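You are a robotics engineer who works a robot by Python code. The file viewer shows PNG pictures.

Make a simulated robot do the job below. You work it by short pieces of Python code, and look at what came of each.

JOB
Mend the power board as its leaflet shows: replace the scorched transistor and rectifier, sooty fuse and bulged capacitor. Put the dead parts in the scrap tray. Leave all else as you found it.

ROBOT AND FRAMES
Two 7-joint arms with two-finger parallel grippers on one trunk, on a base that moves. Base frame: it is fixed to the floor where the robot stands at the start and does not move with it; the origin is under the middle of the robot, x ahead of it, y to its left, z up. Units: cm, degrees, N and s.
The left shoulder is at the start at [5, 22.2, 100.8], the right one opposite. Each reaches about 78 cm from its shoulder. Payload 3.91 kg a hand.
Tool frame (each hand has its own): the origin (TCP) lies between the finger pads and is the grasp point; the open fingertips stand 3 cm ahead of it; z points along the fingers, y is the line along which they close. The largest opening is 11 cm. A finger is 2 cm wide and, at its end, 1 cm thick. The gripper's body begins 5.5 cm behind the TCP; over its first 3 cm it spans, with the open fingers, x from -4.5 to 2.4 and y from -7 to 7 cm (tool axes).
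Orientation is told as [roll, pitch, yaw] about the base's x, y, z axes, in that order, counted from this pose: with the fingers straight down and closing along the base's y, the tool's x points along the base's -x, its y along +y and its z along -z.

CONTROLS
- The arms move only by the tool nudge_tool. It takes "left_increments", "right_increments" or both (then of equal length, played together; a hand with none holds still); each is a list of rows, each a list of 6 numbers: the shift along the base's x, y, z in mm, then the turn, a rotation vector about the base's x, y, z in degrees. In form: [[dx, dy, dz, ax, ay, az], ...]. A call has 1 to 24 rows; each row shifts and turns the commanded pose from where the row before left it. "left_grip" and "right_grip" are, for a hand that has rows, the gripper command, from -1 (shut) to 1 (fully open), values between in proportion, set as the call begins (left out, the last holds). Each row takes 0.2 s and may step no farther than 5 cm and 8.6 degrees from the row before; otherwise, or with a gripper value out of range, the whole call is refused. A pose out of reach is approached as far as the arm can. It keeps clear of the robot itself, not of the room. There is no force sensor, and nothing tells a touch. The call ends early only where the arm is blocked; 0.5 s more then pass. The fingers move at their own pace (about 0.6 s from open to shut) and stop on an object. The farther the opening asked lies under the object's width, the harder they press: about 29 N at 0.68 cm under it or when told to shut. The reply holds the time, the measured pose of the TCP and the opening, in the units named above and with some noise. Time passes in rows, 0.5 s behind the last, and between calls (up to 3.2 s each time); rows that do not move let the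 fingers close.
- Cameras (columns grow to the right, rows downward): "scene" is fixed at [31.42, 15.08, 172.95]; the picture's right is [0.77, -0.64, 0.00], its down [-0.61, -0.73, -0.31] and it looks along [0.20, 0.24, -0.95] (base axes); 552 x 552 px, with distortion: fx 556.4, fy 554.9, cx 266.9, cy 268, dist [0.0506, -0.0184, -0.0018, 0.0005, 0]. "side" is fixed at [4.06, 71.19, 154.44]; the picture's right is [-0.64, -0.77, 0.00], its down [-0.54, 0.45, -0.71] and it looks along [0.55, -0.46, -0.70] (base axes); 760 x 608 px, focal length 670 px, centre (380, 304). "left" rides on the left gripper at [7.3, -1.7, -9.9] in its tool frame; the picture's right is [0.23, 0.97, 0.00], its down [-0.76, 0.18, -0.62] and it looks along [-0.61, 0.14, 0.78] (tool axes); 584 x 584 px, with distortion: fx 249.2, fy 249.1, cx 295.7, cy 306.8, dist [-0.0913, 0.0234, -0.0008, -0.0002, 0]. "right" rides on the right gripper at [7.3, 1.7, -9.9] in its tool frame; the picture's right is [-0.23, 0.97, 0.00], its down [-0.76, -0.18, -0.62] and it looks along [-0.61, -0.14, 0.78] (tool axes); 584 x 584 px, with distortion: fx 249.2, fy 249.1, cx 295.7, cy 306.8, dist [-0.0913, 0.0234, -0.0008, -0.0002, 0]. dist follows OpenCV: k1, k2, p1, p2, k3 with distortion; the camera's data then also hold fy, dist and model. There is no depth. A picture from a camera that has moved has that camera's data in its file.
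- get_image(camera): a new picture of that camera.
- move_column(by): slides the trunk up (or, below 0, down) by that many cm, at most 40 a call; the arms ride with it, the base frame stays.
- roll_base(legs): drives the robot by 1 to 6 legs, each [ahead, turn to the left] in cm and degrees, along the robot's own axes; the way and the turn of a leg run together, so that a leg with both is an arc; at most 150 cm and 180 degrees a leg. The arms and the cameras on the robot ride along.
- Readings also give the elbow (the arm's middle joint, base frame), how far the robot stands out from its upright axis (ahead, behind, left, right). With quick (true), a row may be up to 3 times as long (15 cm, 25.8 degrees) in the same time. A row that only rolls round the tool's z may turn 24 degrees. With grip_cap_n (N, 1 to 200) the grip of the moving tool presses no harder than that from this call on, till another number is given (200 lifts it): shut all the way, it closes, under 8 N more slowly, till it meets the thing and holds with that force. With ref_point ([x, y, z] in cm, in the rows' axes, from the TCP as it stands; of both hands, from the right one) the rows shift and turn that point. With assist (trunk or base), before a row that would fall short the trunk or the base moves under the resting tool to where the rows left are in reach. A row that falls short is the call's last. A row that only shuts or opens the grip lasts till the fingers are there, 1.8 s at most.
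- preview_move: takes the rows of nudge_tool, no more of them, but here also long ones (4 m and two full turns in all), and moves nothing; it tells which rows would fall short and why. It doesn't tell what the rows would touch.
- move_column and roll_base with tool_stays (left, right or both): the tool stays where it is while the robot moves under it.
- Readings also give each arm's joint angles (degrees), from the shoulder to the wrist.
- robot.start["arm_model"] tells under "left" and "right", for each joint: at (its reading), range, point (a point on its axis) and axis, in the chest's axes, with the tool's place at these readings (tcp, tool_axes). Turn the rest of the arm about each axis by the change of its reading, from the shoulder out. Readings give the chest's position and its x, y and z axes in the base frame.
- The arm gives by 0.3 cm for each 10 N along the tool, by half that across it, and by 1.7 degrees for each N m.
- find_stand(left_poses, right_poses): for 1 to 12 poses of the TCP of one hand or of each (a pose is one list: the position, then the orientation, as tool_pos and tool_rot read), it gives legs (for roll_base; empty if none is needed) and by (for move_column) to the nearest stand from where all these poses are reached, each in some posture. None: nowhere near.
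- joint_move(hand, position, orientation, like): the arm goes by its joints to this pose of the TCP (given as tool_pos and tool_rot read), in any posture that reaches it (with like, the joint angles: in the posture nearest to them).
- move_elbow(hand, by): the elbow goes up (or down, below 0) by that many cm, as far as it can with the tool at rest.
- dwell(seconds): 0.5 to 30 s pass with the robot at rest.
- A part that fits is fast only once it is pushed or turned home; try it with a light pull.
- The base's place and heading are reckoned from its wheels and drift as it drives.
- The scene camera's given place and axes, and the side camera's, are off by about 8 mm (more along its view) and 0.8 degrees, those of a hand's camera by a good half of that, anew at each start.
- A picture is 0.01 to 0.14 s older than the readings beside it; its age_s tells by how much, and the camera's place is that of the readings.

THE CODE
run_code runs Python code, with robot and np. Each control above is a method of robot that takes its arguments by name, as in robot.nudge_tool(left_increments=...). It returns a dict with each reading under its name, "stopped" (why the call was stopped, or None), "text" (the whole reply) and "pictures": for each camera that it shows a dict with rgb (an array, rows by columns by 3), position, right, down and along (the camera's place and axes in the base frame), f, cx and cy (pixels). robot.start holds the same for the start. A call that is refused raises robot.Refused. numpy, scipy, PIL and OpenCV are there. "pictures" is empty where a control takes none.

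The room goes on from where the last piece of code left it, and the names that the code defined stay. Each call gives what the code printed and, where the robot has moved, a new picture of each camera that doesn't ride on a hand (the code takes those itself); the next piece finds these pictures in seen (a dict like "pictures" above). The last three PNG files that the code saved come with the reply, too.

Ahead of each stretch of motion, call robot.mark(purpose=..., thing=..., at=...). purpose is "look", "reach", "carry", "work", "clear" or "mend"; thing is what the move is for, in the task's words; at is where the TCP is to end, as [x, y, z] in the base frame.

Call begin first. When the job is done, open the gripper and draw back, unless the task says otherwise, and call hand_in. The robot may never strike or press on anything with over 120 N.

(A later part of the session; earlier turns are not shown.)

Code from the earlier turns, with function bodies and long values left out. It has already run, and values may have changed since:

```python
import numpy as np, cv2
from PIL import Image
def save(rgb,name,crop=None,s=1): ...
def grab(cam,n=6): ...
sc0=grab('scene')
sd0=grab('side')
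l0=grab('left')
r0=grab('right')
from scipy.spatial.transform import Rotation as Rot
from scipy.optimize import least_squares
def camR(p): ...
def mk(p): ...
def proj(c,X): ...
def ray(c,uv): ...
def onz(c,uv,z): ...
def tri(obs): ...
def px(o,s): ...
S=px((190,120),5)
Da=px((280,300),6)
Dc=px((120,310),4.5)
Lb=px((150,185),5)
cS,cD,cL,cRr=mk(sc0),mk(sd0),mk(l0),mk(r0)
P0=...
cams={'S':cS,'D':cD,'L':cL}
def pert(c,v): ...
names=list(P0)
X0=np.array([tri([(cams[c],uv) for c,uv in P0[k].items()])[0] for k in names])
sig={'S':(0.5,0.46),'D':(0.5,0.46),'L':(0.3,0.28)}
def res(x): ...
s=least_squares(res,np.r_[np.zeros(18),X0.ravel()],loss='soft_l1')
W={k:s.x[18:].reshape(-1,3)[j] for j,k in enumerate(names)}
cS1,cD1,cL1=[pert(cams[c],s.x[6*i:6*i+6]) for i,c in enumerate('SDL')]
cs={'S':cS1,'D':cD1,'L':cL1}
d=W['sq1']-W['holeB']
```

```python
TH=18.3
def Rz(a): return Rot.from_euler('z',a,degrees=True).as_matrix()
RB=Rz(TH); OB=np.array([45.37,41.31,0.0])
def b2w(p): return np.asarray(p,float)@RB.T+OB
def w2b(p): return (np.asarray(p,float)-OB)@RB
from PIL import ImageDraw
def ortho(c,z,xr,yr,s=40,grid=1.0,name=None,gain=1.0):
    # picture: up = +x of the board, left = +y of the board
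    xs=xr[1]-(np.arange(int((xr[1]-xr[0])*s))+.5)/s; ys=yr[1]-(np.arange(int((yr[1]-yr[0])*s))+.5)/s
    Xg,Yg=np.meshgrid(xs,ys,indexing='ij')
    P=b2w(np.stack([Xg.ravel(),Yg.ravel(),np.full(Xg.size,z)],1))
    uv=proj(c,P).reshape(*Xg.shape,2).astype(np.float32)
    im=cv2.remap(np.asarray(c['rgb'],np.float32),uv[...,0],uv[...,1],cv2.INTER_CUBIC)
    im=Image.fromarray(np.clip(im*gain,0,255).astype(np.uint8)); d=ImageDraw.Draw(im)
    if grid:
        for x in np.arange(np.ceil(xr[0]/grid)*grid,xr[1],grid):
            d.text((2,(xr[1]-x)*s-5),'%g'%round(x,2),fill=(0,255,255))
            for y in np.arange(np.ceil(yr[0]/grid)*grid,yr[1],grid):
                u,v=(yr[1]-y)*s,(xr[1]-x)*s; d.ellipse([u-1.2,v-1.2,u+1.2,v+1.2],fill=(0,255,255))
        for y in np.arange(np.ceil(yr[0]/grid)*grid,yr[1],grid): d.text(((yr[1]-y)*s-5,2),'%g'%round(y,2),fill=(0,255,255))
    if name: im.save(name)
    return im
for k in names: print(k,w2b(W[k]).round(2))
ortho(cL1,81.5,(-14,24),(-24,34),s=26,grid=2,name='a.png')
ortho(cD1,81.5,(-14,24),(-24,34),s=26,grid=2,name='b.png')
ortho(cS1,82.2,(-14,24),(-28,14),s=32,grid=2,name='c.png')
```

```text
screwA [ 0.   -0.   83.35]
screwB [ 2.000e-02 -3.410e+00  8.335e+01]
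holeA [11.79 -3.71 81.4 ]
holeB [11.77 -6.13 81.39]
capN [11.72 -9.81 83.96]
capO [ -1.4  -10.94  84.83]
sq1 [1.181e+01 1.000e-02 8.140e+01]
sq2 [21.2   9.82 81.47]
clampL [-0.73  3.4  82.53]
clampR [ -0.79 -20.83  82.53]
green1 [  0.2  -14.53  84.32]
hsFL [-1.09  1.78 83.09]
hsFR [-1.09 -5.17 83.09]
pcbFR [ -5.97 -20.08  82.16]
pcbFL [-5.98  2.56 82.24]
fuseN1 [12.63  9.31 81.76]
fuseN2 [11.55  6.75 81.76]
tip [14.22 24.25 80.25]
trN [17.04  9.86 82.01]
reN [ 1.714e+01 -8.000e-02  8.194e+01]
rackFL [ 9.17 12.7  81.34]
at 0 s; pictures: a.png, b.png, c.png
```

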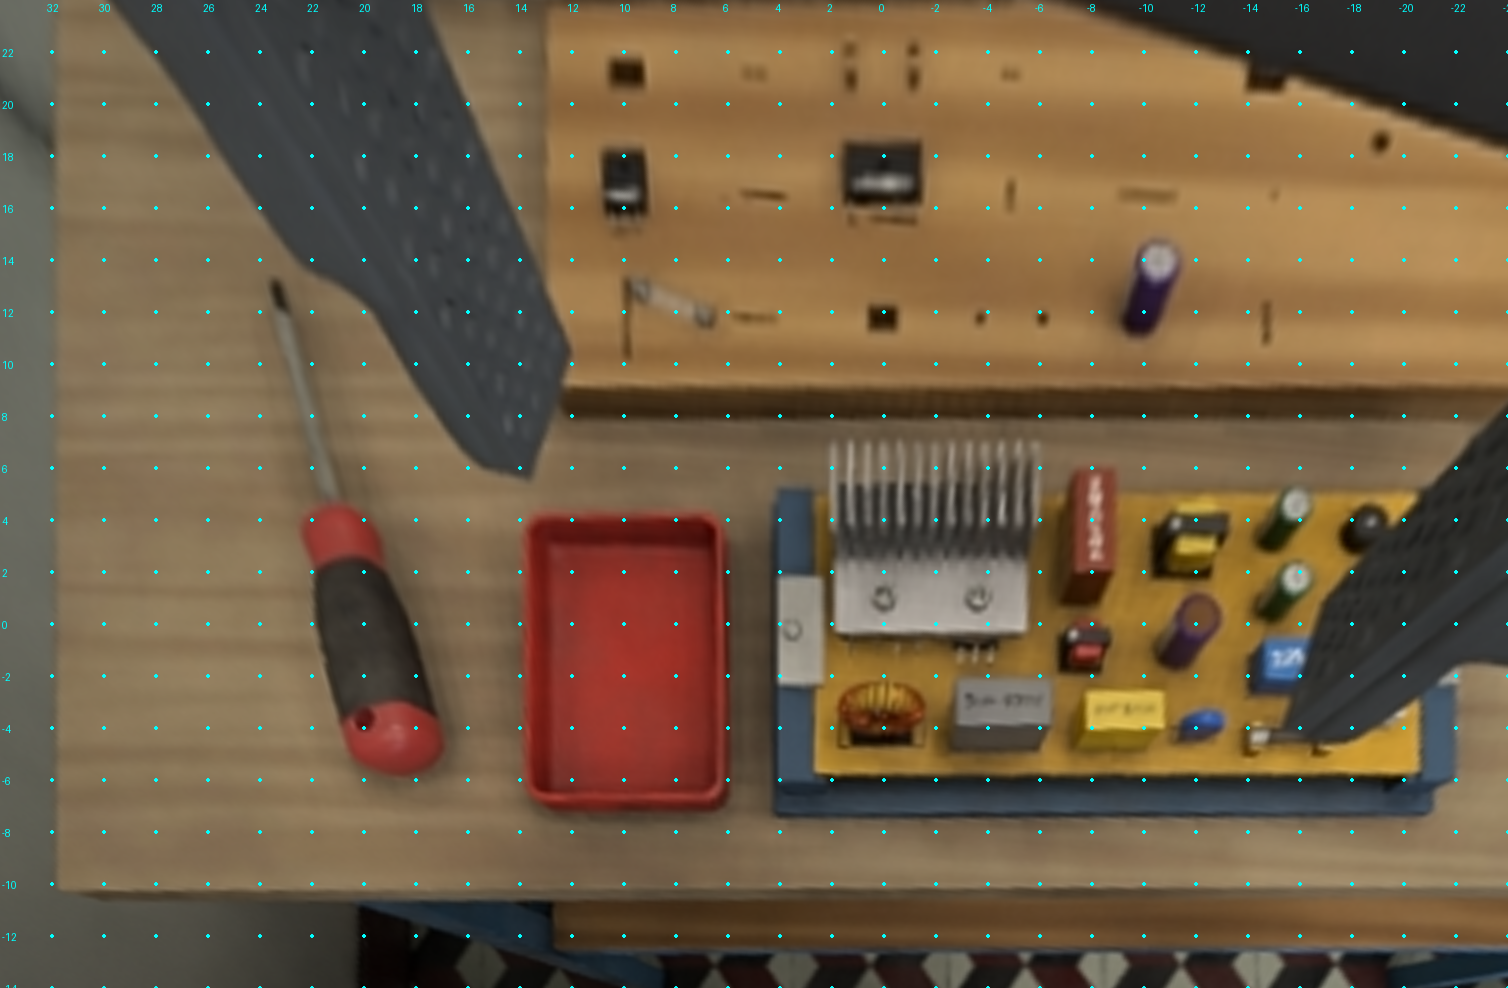

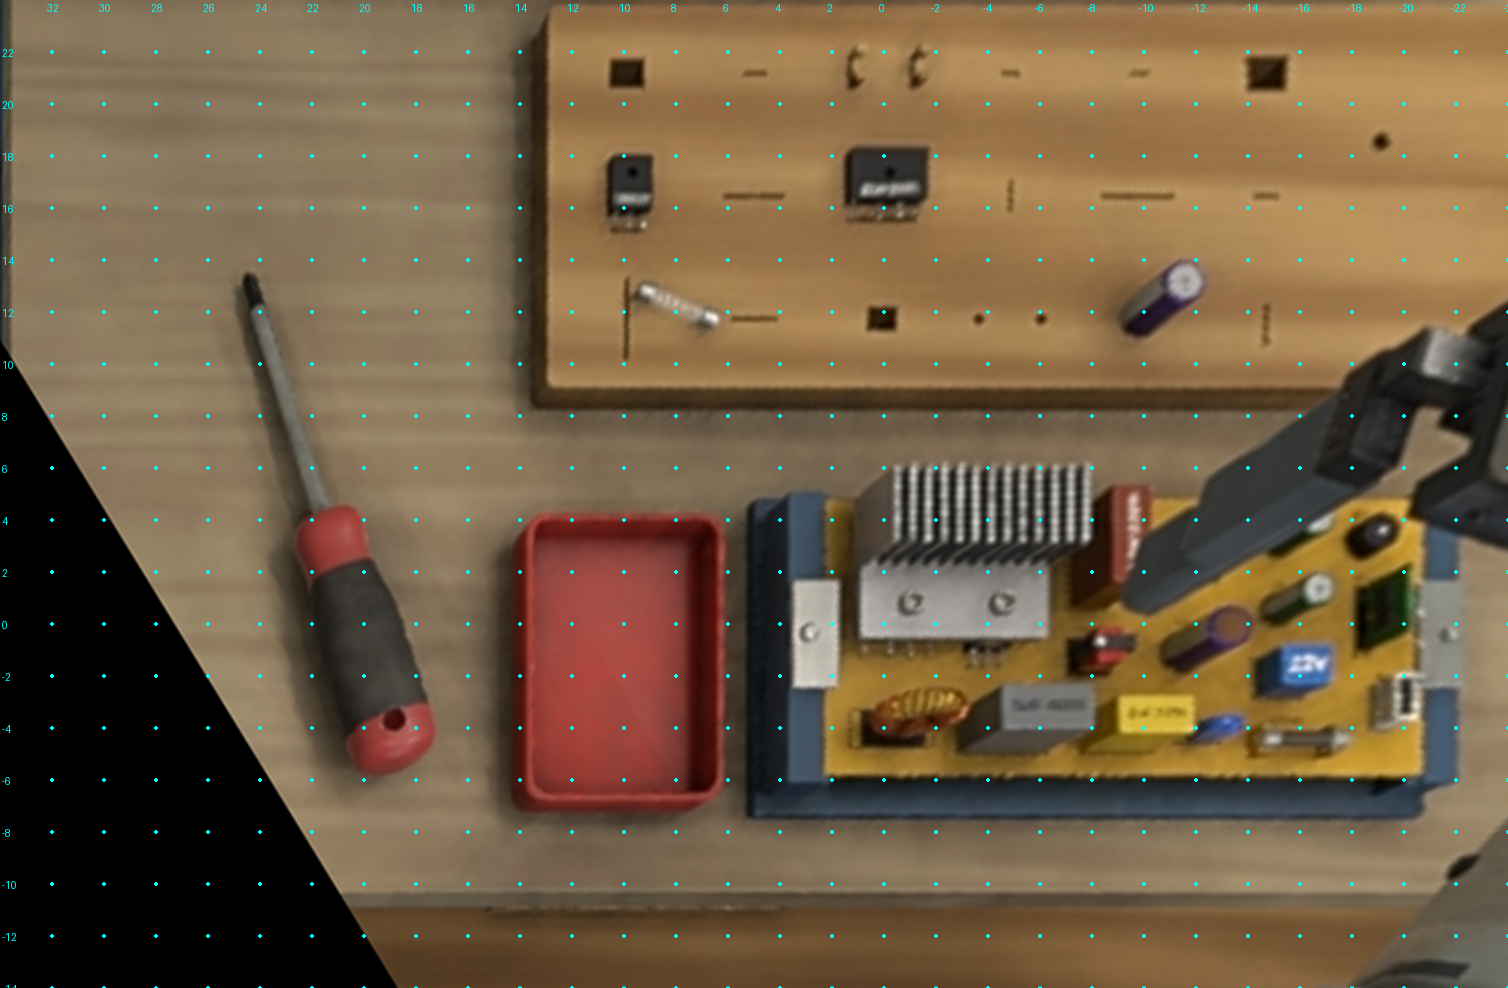

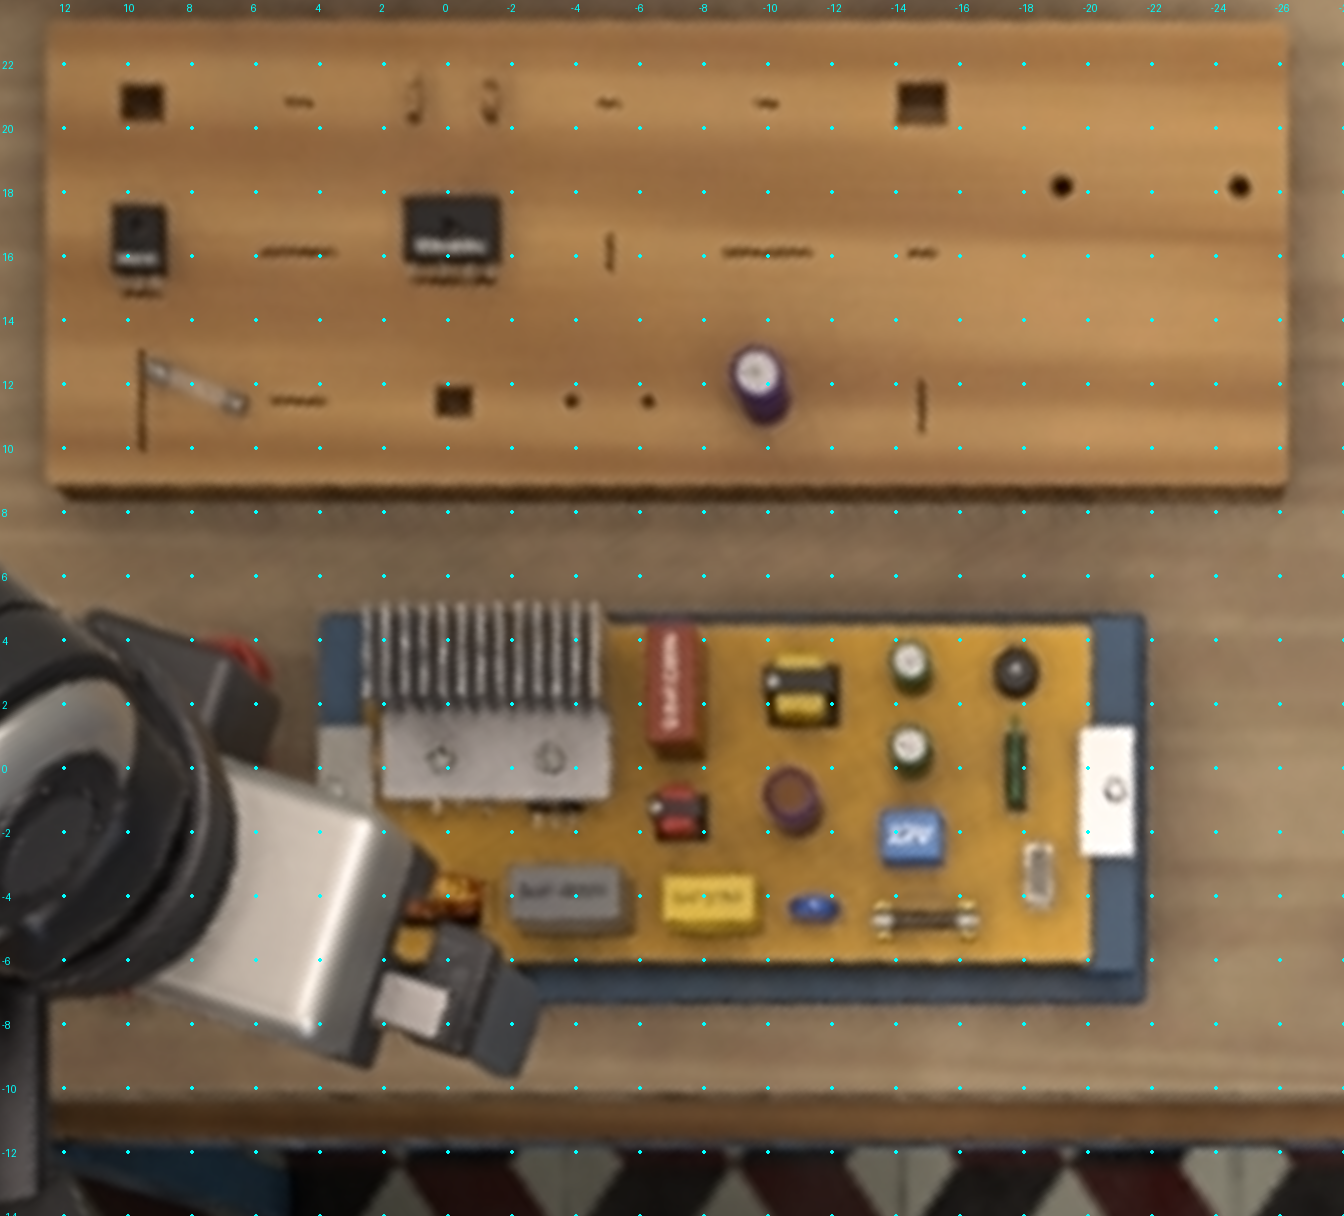

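```python
save(sd0['rgb'],'a.png',crop=(380,440,760,608),s=4)
save(sc0['rgb'],'b.png',crop=(0,260,300,552),s=4)
save(l0['rgb'],'c.png',crop=(380,170,560,330),s=8)
print('cab floor corner',onz(cS1,(150,395),0), onz(cL1,(695/2,172/2),0), onz(cRr,(628/1.5,103/1.5),0))
print('cab floor',onz(cS1,(77,500),0), onz(cL1,(688/2,0),0))
print('pot',onz(cL1,(60,115),20),onz(cRr,(192,225),20))
```

```text
cab floor corner [14.39705393 50.08499747  0.        ] [15.43542331 51.75739758  0.        ] [15.1471405  51.65257067  0.        ]
cab floor [-18.44564366  39.55795175   0.        ] [-4.14843432 43.48770344  0.        ]
pot [ 44.24733575 -39.37522952  20.        ] [ 44.17453485 -40.82595934  20.        ]
at 0 s; pictures: a.png, b.png, c.png
```

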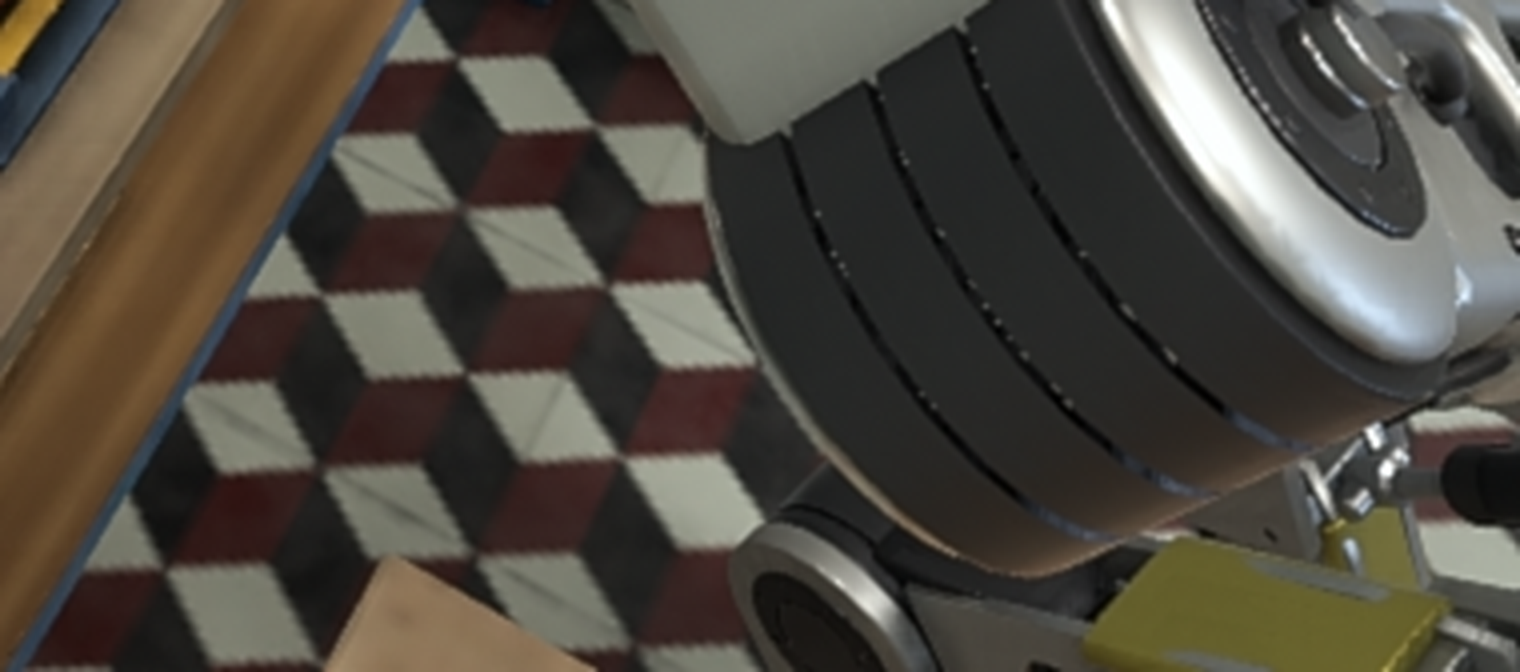

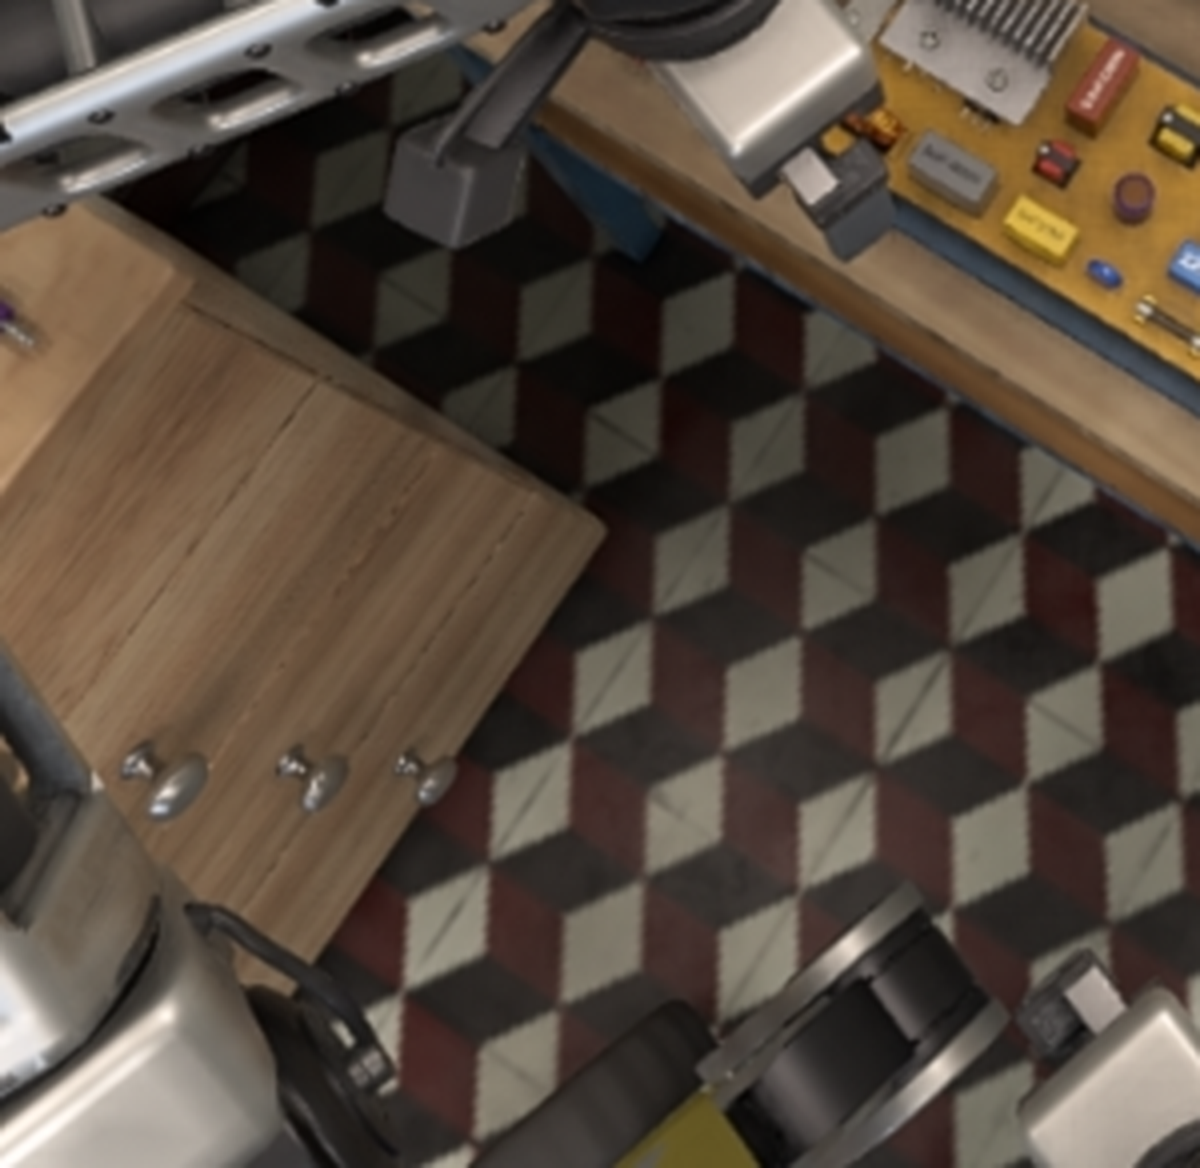

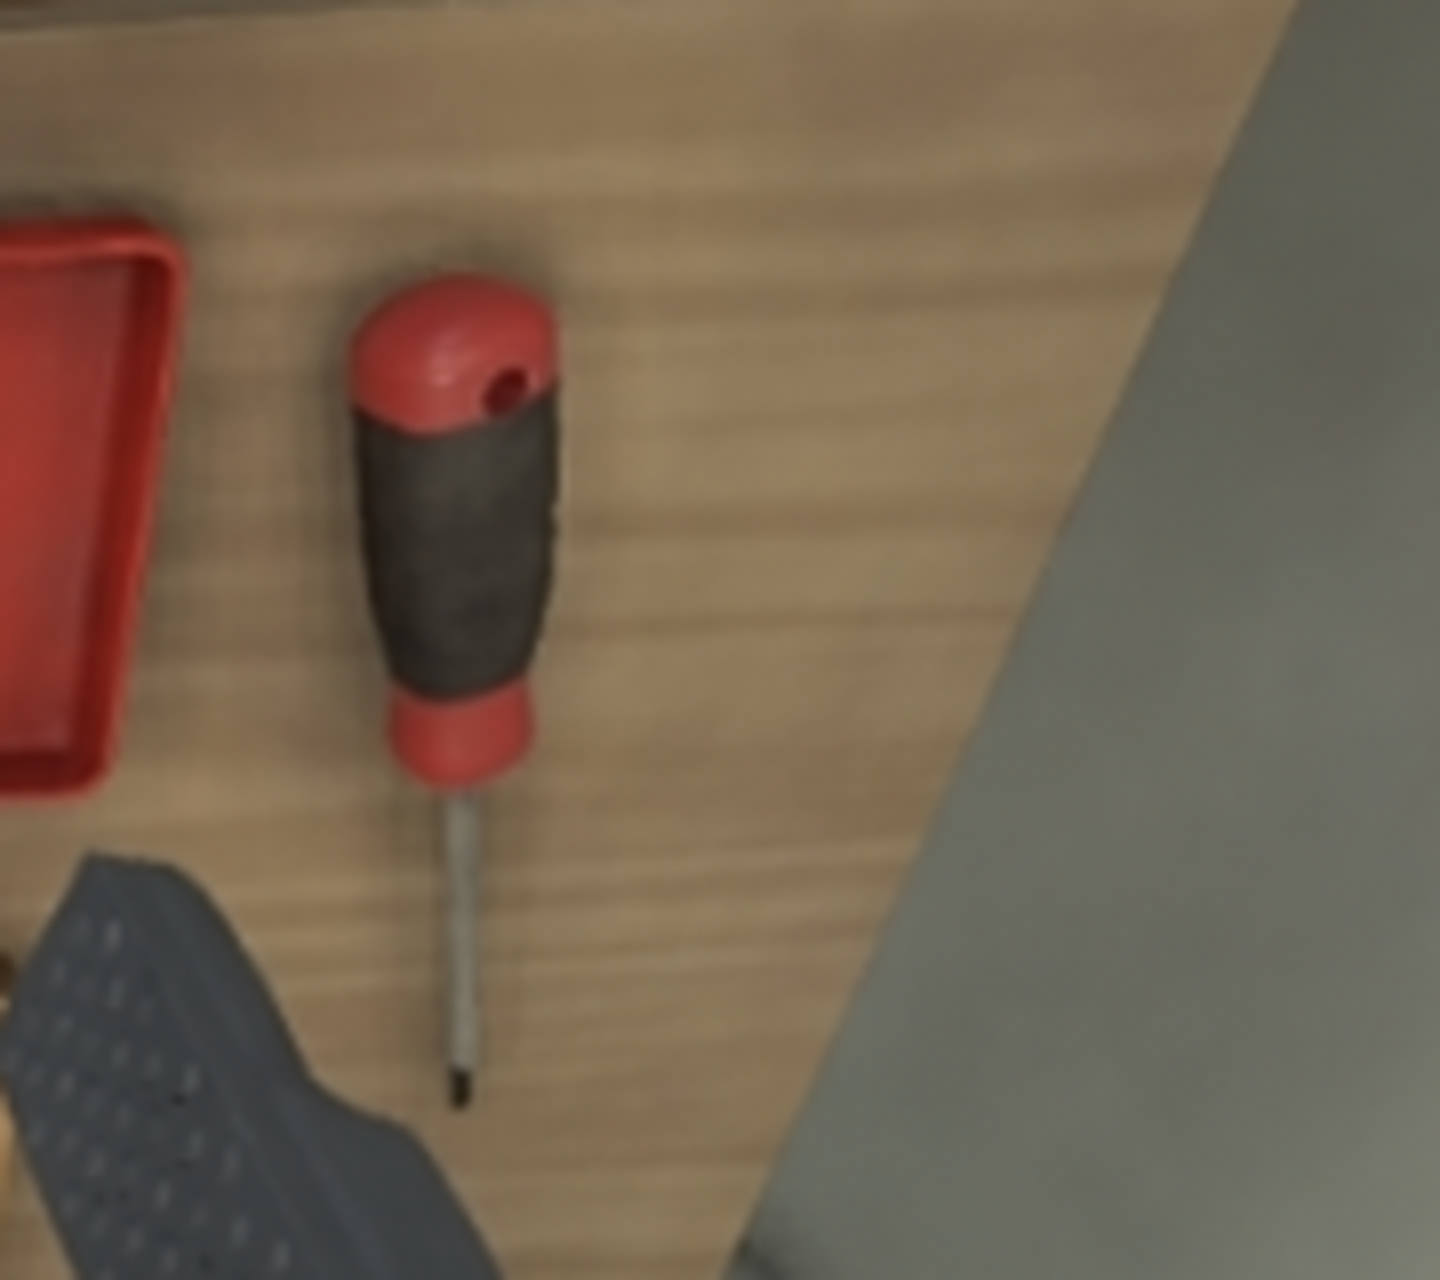

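```python
Sb=px((0,260),4); Dq=px((380,440),4); Lc=px((380,170),8)
X,r=tri([(cS1,Sb(190,282)),(cD1,Dq(388,558))]); print('cab top corner',X.round(1),w2b(X).round(1),r)
for nm,(a,b) in {'collar':(Dc(432,1057),Lc(461,788)),'butt':(Dc(826,1150),Lc(455,275)),'hole':(Dc(758,1123),Lc(506,392)),'tipbase':(Dc(140,979),Lc(461,1068)),'tip':(Dc(93,970),Lc(460,1108))}.items():
    X,r=tri([(cD1,a),(cL1,b)]); print(nm,X.round(2),w2b(X).round(2),r)
# table: front edge, holder foot, rack foot
X,r=tri([(cD1,Dc(525,738)),(cS1,S(61,399))]); print('rack foot',X.round(2),r)
X,r=tri([(cD1,Da(603,1097)),(cL1,Lb(921,72))]); print('holder foot',X.round(2),r)
for z in (79.8,80,80.2):
    print(z,[w2b(onz(cL1,uv,z)).round(2) for uv in [(1087/2-.5,328/2-.5),Lc(1,15)]], w2b(onz(cD1,Dc(1215,895),z)).round(2), w2b(onz(cS1,Sb(1200,487),z)).round(2))
# leaflet corners
for nm,(a,b) in {'leafTR':((504,54),(186,107)),'leafBR':((410,213),(286,274)),'leafBL':((213,108),(88,463))}.items():
    X,r=tri([(cS1,a),(cD1,b)]); print(nm,X.round(1),w2b(X).round(1),r)
print('hs fins', [ (w2b(tri([(cS1,a),(cD1,b)])[0]).round(2),tri([(cS1,a),(cD1,b)])[1]) for a,b in [(S(229,604),Da(223,627)),(S(409,708),Da(402,409))]])
print('robot in board',w2b([0,0,0]))
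```

```text
cab top corner [17.9 48.  93.5] [-24.   15.   93.5] [array([ 0.4, -0.8]), array([0.6, 0.2])]
collar [43.15 63.28 80.85] [ 4.79 21.55 80.85] [array([-0.5, -0.5]), array([ 0.1, -1. ])]
butt [34.14 57.1  81.62] [-5.7  18.52 81.62] [array([0.8, 0.6]), array([0.1, 1.2])]
hole [35.37 58.25 82.83] [-4.18 19.22 82.83] [array([0., 0.]), array([0. , 0.1])]
tipbase [50.12 67.98 80.42] [12.88 23.83 80.42] [array([-0. , -0.1]), array([ 0. , -0.1])]
tip [51.27 68.8  80.24] [14.23 24.25 80.24] [array([-0.1, -0.1]), array([ 0. , -0.2])]
rack foot [50.11 56.35 79.83] [array([0.1, 0.1]), array([ 0.1, -0.2])]
holder foot [37.34 43.32 79.99] [array([0.1, 0. ]), array([0. , 0.1])]
79.8 [array([-9.9 , 33.13, 79.8 ]), array([-10.14,  10.63,  79.8 ])] [-9.77  6.76 79.8 ] [ -9.42 -19.18  79.8 ]
80 [array([-9.94, 32.95, 80.  ]), array([-10.17,  10.58,  80.  ])] [-9.82  6.85 80.  ] [ -9.44 -19.19  80.  ]
80.2 [array([-9.98, 32.77, 80.2 ]), array([-10.21,  10.52,  80.2 ])] [-9.88  6.94 80.2 ] [ -9.47 -19.19  80.2 ]
leafTR [ 91.2  35.1 106.2] [ 41.5 -20.2 106.2] [array([ 0., -0.]), array([0., 0.])]
leafBR [77.2 30.2 79.9] [ 26.7 -20.5  79.9] [array([-0. ,  0.2]), array([-0.2, -0.1])]
leafBL [63.5 70.1 80.1] [26.2 21.6 80.1] [array([ 0.1, -0.5]), array([0.3, 0.2])]
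hs fins [(array([ 4.1 ,  1.82, 85.43]), [array([ 0., -0.]), array([0., 0.])]), (array([ 4.19, -5.22, 85.4 ]), [array([ 0. , -0.1]), array([0.1, 0. ])])]
robot in board [-56.04646228 -24.97492875   0.        ]
at 0 s; pictures: none, as the robot has not moved
```

```python
save(r0['rgb'],'a.png',crop=(60,0,584,330),s=2.8)
save(l0['rgb'],'b.png',crop=(0,0,500,230),s=3)
ortho(cS1,0.0,(-100,10),(-90,40),s=9,grid=10,name='c.png')
```

```text
at 0 s; pictures: a.png, b.png, c.png
```

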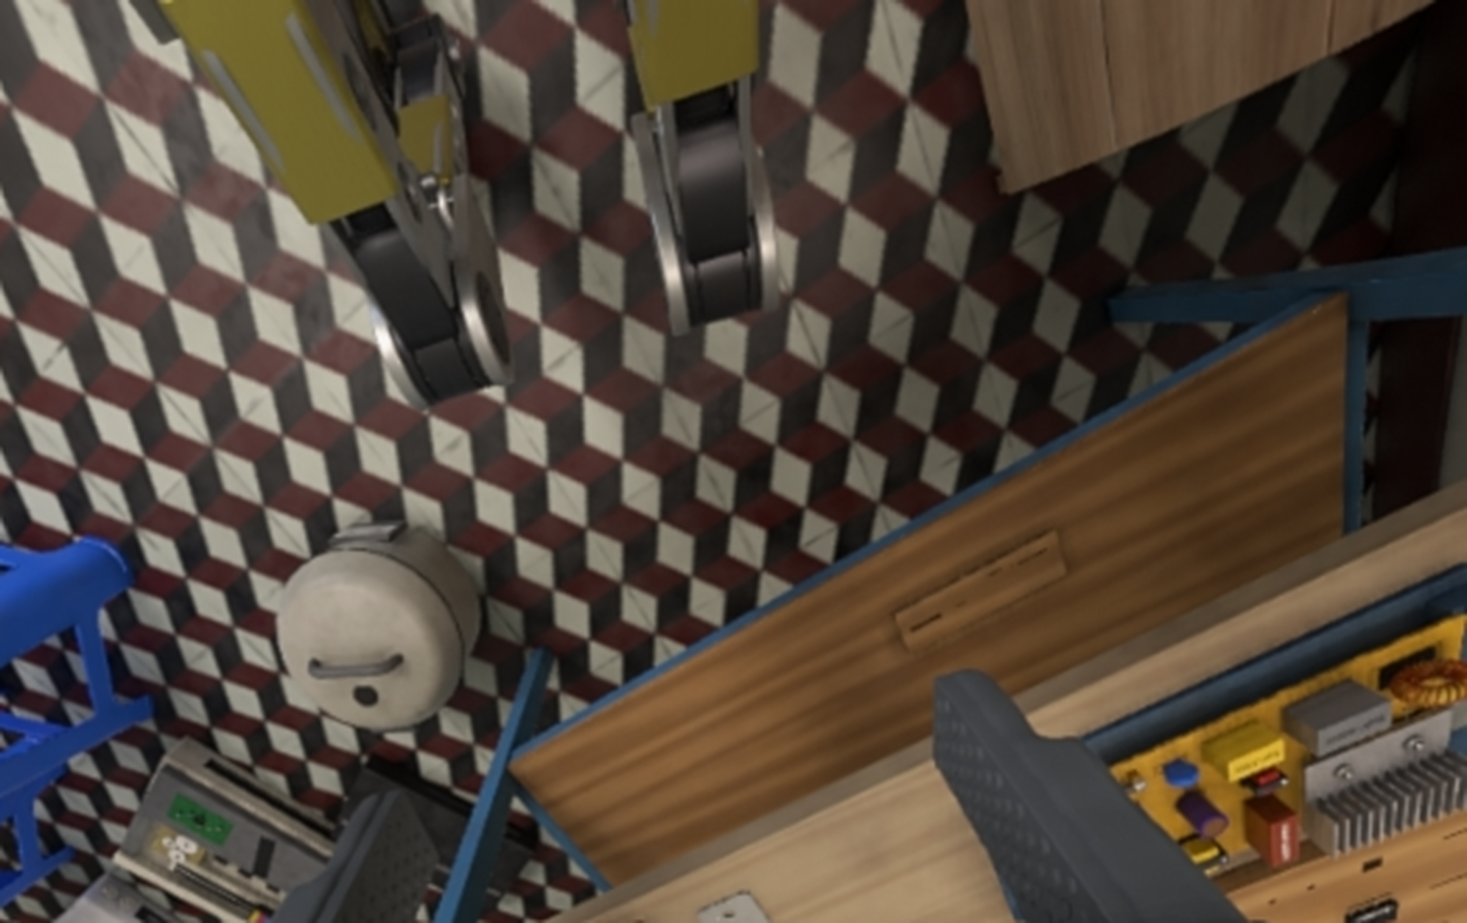

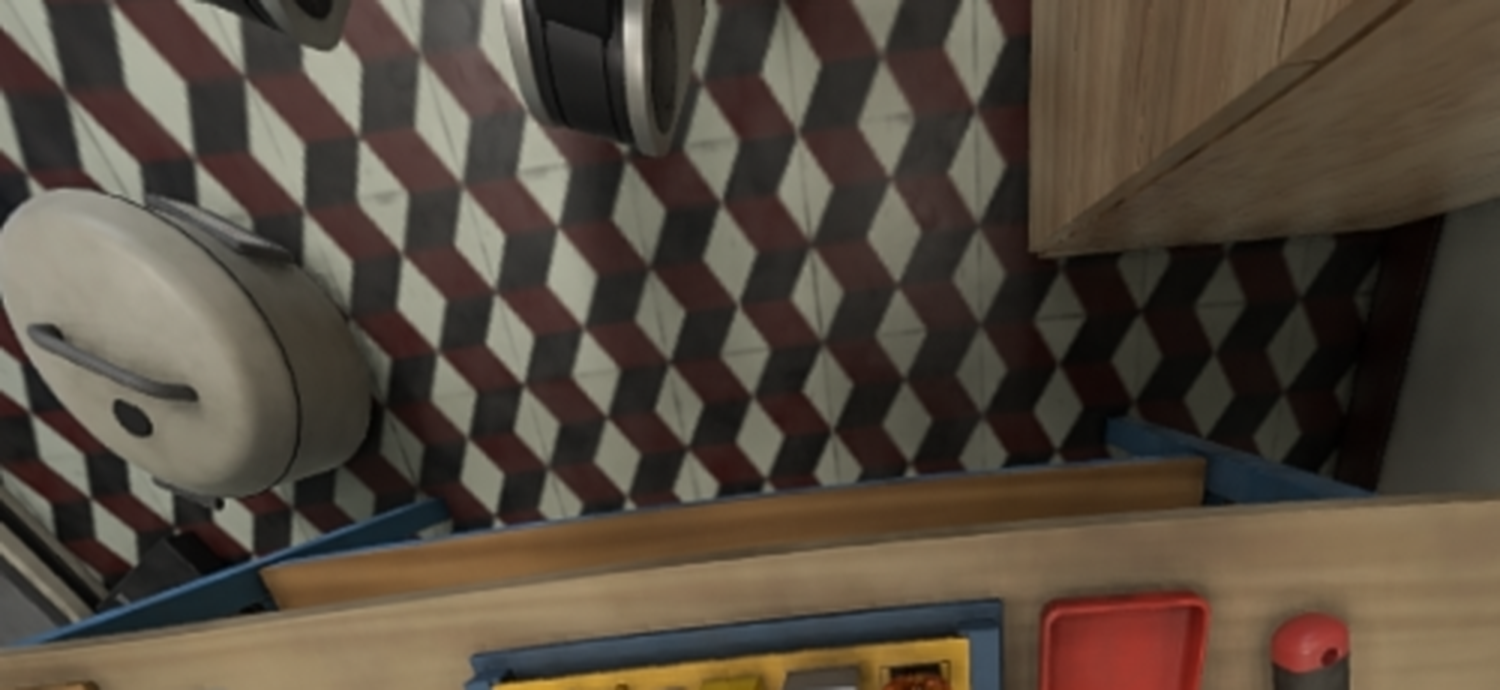

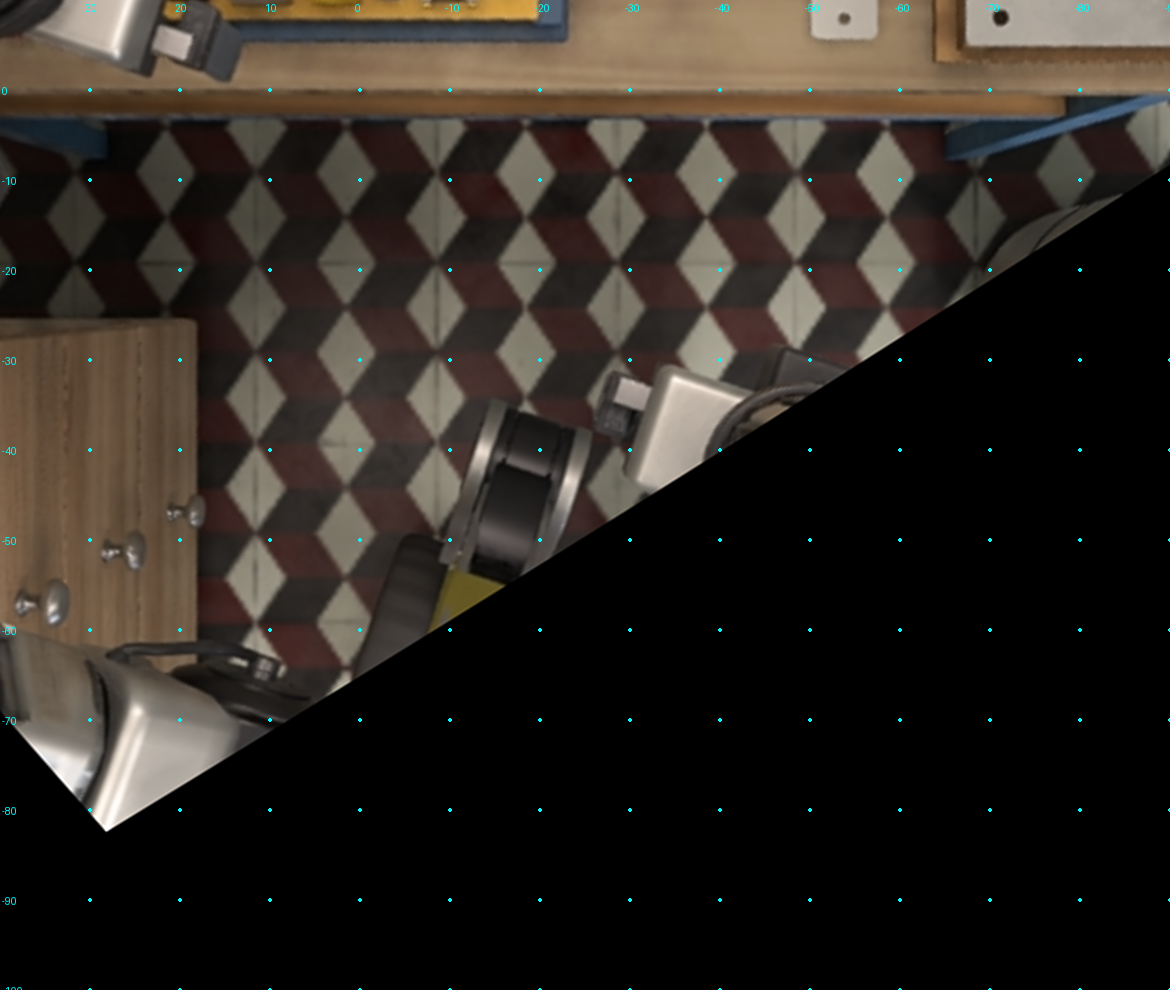

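```python
Ra=px((60,0),2.8); Lq=px((0,0),3)
X,r=tri([(cS1,Sb(910,885)),(cL1,Lq(660,155)),(cRr,Ra(772,305))]); print('left knee outer front',X.round(1),r)
X,r=tri([(cL1,Lq(330,48)),(cRr,Ra(508,382))]); print('right knee inner front',X.round(1),r)
for nm,a,b in [('shelfL',Lq(1205,459),Ra(1345,293)),('shelfR',Lq(262,570),Ra(511,768)),('footL',Lq(1108,422),Ra(1108,292)),('footR',Lq(437,498),Ra(535,648))]:
    X,r=tri([(cL1,a),(cRr,b)]); print(nm,w2b(X).round(1),r)
print('wheel',onz(cS1,Sb(690,1003),12).round(1))
AM=robot.start['arm_model']
def fk(h,q,full=False):
    m=AM[h]; R=np.eye(3); t=np.zeros(3); pts=[]; axs=[]
    for i in range(7):
        a=np.array(m['axis'][i]); a/=np.linalg.norm(a); p=np.array(m['point'][i])
        pts.append(R@p+t); axs.append(R@a)
        Ri=Rot.from_rotvec(a*np.radians(q[i]-m['at'][i])).as_matrix()
        t=t+R@(p-Ri@p); R=R@Ri
    P=R@np.array(m['tcp'])+t; Rt=R@np.array(m['tool_axes']).T
    return (P,Rt,np.array(pts),np.array(axs)) if full else (P,Rt)
R0=np.diag([-1.,1,-1])
def rpy2R(r): return Rot.from_euler('xyz',r,degrees=True).as_matrix()@R0
def R2rpy(R): return Rot.from_matrix(R@R0.T).as_euler('xyz',degrees=True)
def ik(h,P,R,q0,w=0.002):
    lo,hi=np.array(AM[h]['range']).T
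    def f(q):
        p,r=fk(h,q); return np.r_[p-P,np.degrees(Rot.from_matrix(r@R.T).as_rotvec())*0.3,w*(q-q0)]
    s=least_squares(f,np.clip(q0,lo+1,hi-1),bounds=(lo,hi)); return s.x,np.linalg.norm(s.fun[:6])
print(fk('left',AM['left']['at'])[1].round(2))
for h in('left','right'):
    P,R,pts,ax=fk(h,AM[h]['at'],True); print(h,np.linalg.norm(pts[3]-pts[1]),np.linalg.norm(pts[5]-pts[3]),np.linalg.norm(P-pts[5]))
    for e in (2,10,20,30,45):
        q=np.array(AM[h]['at']); q[3]=e; pts=fk(h,q,True)[2]; print(' elbow',e,np.linalg.norm(pts[5]-pts[1]).round(1))
print(robot.find_stand(left_poses=[list(b2w([17,9.9,84.5]))+[0,0,18.3],list(b2w([18.2,-22,86]))+[0,0,18.3],list(b2w([4,21,83]))+[0,0,34]],right_poses=[list(b2w([0,0,100]))+[0,0,0],list(b2w([11.8,-3.7,100]))+[0,0,0]]))
print(robot.preview_move(left_increments=[[0,0,-50,0,0,0]]))
```

```text
left knee outer front [20.6 16.1 39.3] [array([-0.2, -0.1]), array([ 0.4, -0.6]), array([-0.2,  0.9])]
right knee inner front [20.5 -8.4 37.3] [array([-0.5,  0.6]), array([ 0.1, -1. ])]
shelfL [-7.3 27.5 40.5] [array([ 0.5, -0.7]), array([-0.1,  0.7])]
shelfR [ -6.7 -64.3  40. ] [array([-0.1,  0.1]), array([ 0. , -0.2])]
footL [-7.7 29.3 -1.9] [array([ 1.6, -2.1]), array([-0.3,  2.3])]
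footR [ -6.9 -68.6  -4.6] [array([-0.,  0.]), array([ 0., -0.])]
wheel [ 2.7 19.8 12. ]
[[-1. -0.  0.]
 [-0.  1.  0.]
 [-0.  0. -1.]]
left 29.8319928935363 28.872724152736264 19.000002631578763
 elbow 2 58.6
 elbow 10 58.7
 elbow 20 58.4
 elbow 30 57.6
 elbow 45 55.6
right 29.827110151672418 28.872107647347114 19.0
 elbow 2 58.6
 elbow 10 58.7
 elbow 20 58.4
 elbow 30 57.6
 elbow 45 55.6
{'stopped': None, 'text': 'legs: None\nby: None', 'legs': None, 'by': None, 'pictures': {}}
{'stopped': None, 'text': 'every row is in reach', 'every row is in reach': '', 'pictures': {}}
at 0 s; pictures: scene, side
```

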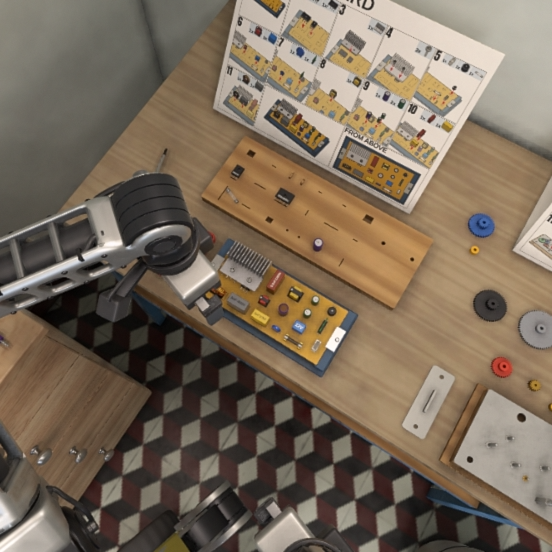

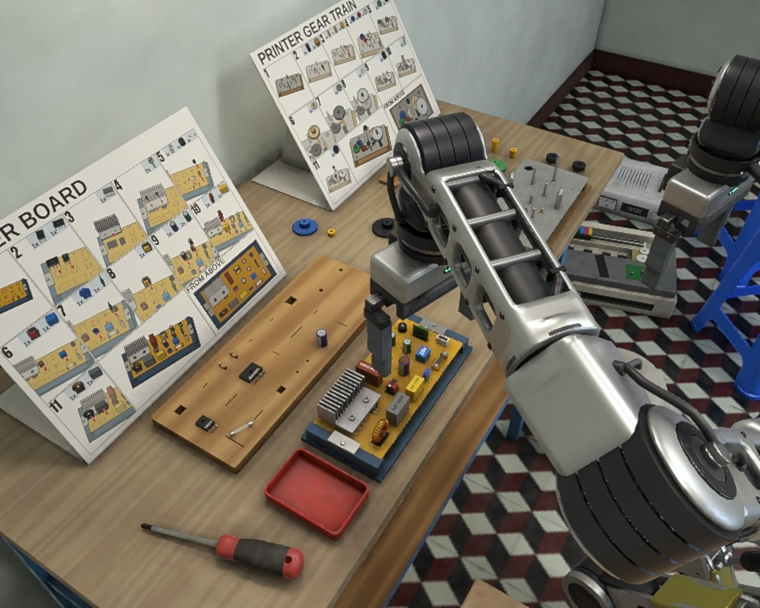

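```python
def pose(pb,yaw=0,roll=0,pitch=0): return [round(float(v),1) for v in b2w(pb)]+[roll,pitch,yaw+TH]
def show_stand(lp,rp):
    kw={}
    if lp: kw['left_poses']=lp
    if rp: kw['right_poses']=rp
    r=robot.find_stand(**kw); 
    if r['legs'] is None: print('None'); return
    x=y=h=0
    for a,t in r['legs']:
        ch=a if abs(t)<1e-6 else 2*a/np.radians(t)*np.sin(np.radians(t)/2)
        x+=ch*np.cos(np.radians(h+t/2)); y+=ch*np.sin(np.radians(h+t/2)); h+=t
    print(r['legs'],r['by'],'-> board',w2b([x,y,0]).round(1),round(h-TH,1))
show_stand([pose([17,9.9,84.5])],None)
show_stand([pose([17,9.9,84.5]),pose([18.2,-22,86])],None)
show_stand([pose([17,9.9,84.5]),pose([4,21,83],15)],[pose([0,0,100])])
show_stand([pose([17,9.9,84.5]),pose([4,21,83],15),pose([-4.7,-15,85],90)],[pose([0,0,100]),pose([11.8,-3.7,100])])
show_stand(None,[pose([0,0,100]),pose([11.8,-3.7,100])])
```

```text
[[0.0, 26.6], [16.77, 0.0], [0.0, -26.6]] 0.0 -> board [-39.5 -22.6   0. ] -18.3
[[0.0, 26.6], [16.77, 0.0], [0.0, -41.6]] 0.0 -> board [-39.5 -22.6   0. ] -33.3
None
None
[[0.0, 26.6], [16.77, 0.0], [0.0, 33.4]] 10.0 -> board [-39.5 -22.6   0. ] 41.7
at 0 s; pictures: scene, side
```

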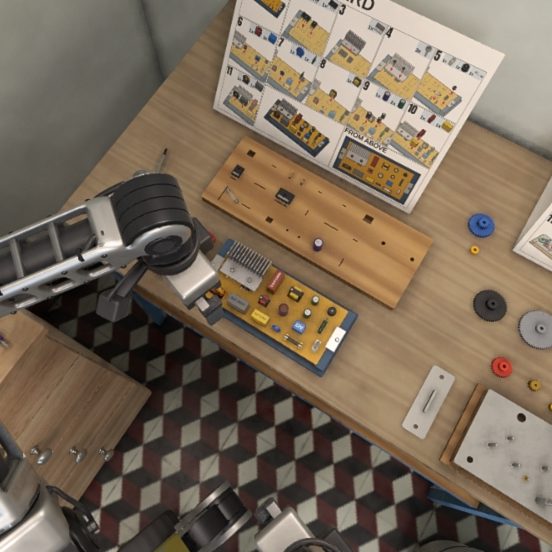

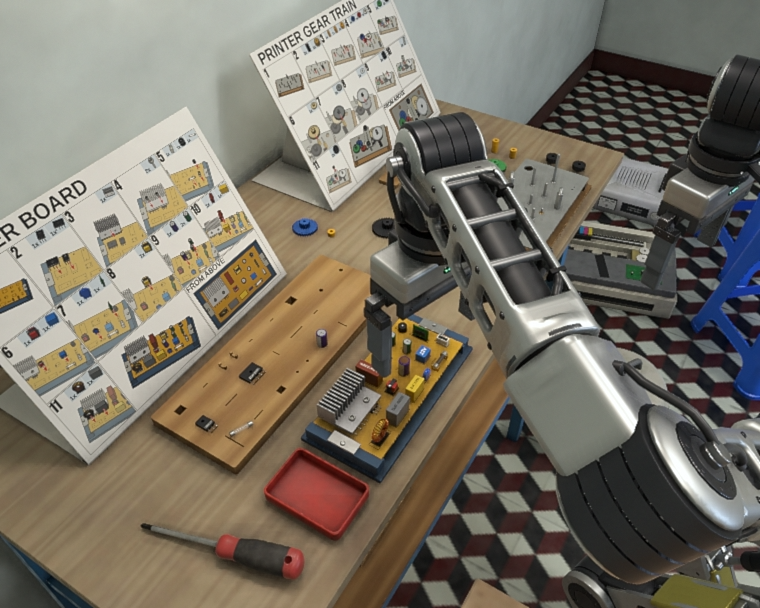

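```python
robot.mark(purpose='reach',thing='screwdriver',at=[float(v) for v in b2w([-5,22,117]).round(1)])
r=robot.move_column(by=11); print(r['text'])
r=robot.roll_base(legs=[[0,30],[20.8,0]]); print(r['text'])
x,y,h=r['robot x, y, heading']; print(w2b([x,y,0]),h-TH)
l1=grab('left'); r1=grab('right')
save(l1['rgb'],'a.png',s=2); save(r1['rgb'],'b.png',s=2)
```

```text
t: 1.9
left_tool_pos: [36.44, 38.07, 117.53]
left_tool_rot: [0.0, 0.0, 0.0]
left_gripper_width: 10.99
left_joint angles: [-8.9, 125.5, 28.2, 93.8, 127.0, -101.8, 19.7]
left_elbow: [9.5, 46.22, 129.28]
right_tool_pos: [27.63, 4.69, 115.49]
right_tool_rot: [0.0, 0.1, 0.0]
right_gripper_width: 11.0
right_joint angles: [107.0, 0.1, -60.9, 97.2, -67.3, 115.1, -73.3]
right_elbow: [33.09, -20.6, 121.36]
trunk travel left (down, up): [-36.0, 12.2]
robot x, y, heading: [-0.22, -0.32, 0.1]
stands out: [40.9, 29.3, 53.0, 29.3]
chest position: [-0.01, -0.03, 111.97]
chest axes: [[1.0, 0.0, -0.0001], [0.0, 1.0, -0.0001], [0.0001, 0.0001, 1.0]]
t: 9.5
left_tool_pos: [28.43, 61.18, 117.59]
left_tool_rot: [0.1, 0.0, 30.9]
left_gripper_width: 10.99
left_joint angles: [-8.9, 125.6, 28.2, 93.8, 127.1, -101.8, 19.7]
left_elbow: [1.13, 54.33, 129.42]
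right_tool_pos: [37.67, 28.04, 115.42]
right_tool_rot: [0.1, -0.1, 30.7]
right_gripper_width: 11.0
right_joint angles: [107.1, 0.2, -60.9, 97.3, -67.2, 115.1, -73.2]
right_elbow: [55.5, 9.06, 121.55]
trunk travel left (down, up): [-36.0, 12.2]
robot x, y, heading: [16.09, 9.77, 30.9]
stands out: [40.9, 29.3, 52.9, 29.3]
chest position: [16.44, 9.87, 111.91]
chest axes: [[0.8599, 0.5105, 0.0], [-0.5105, 0.8599, 0.0], [0.0, 0.0, 1.0]]
stopped in leg 2: the robot was blocked (the scanner: something stands in the base's way); the commanded pose is now the measured one
[-37.70250005 -20.75118045   0.        ] 12.599999999999998
at 10 s; pictures: scene, side, a.png, b.png
```

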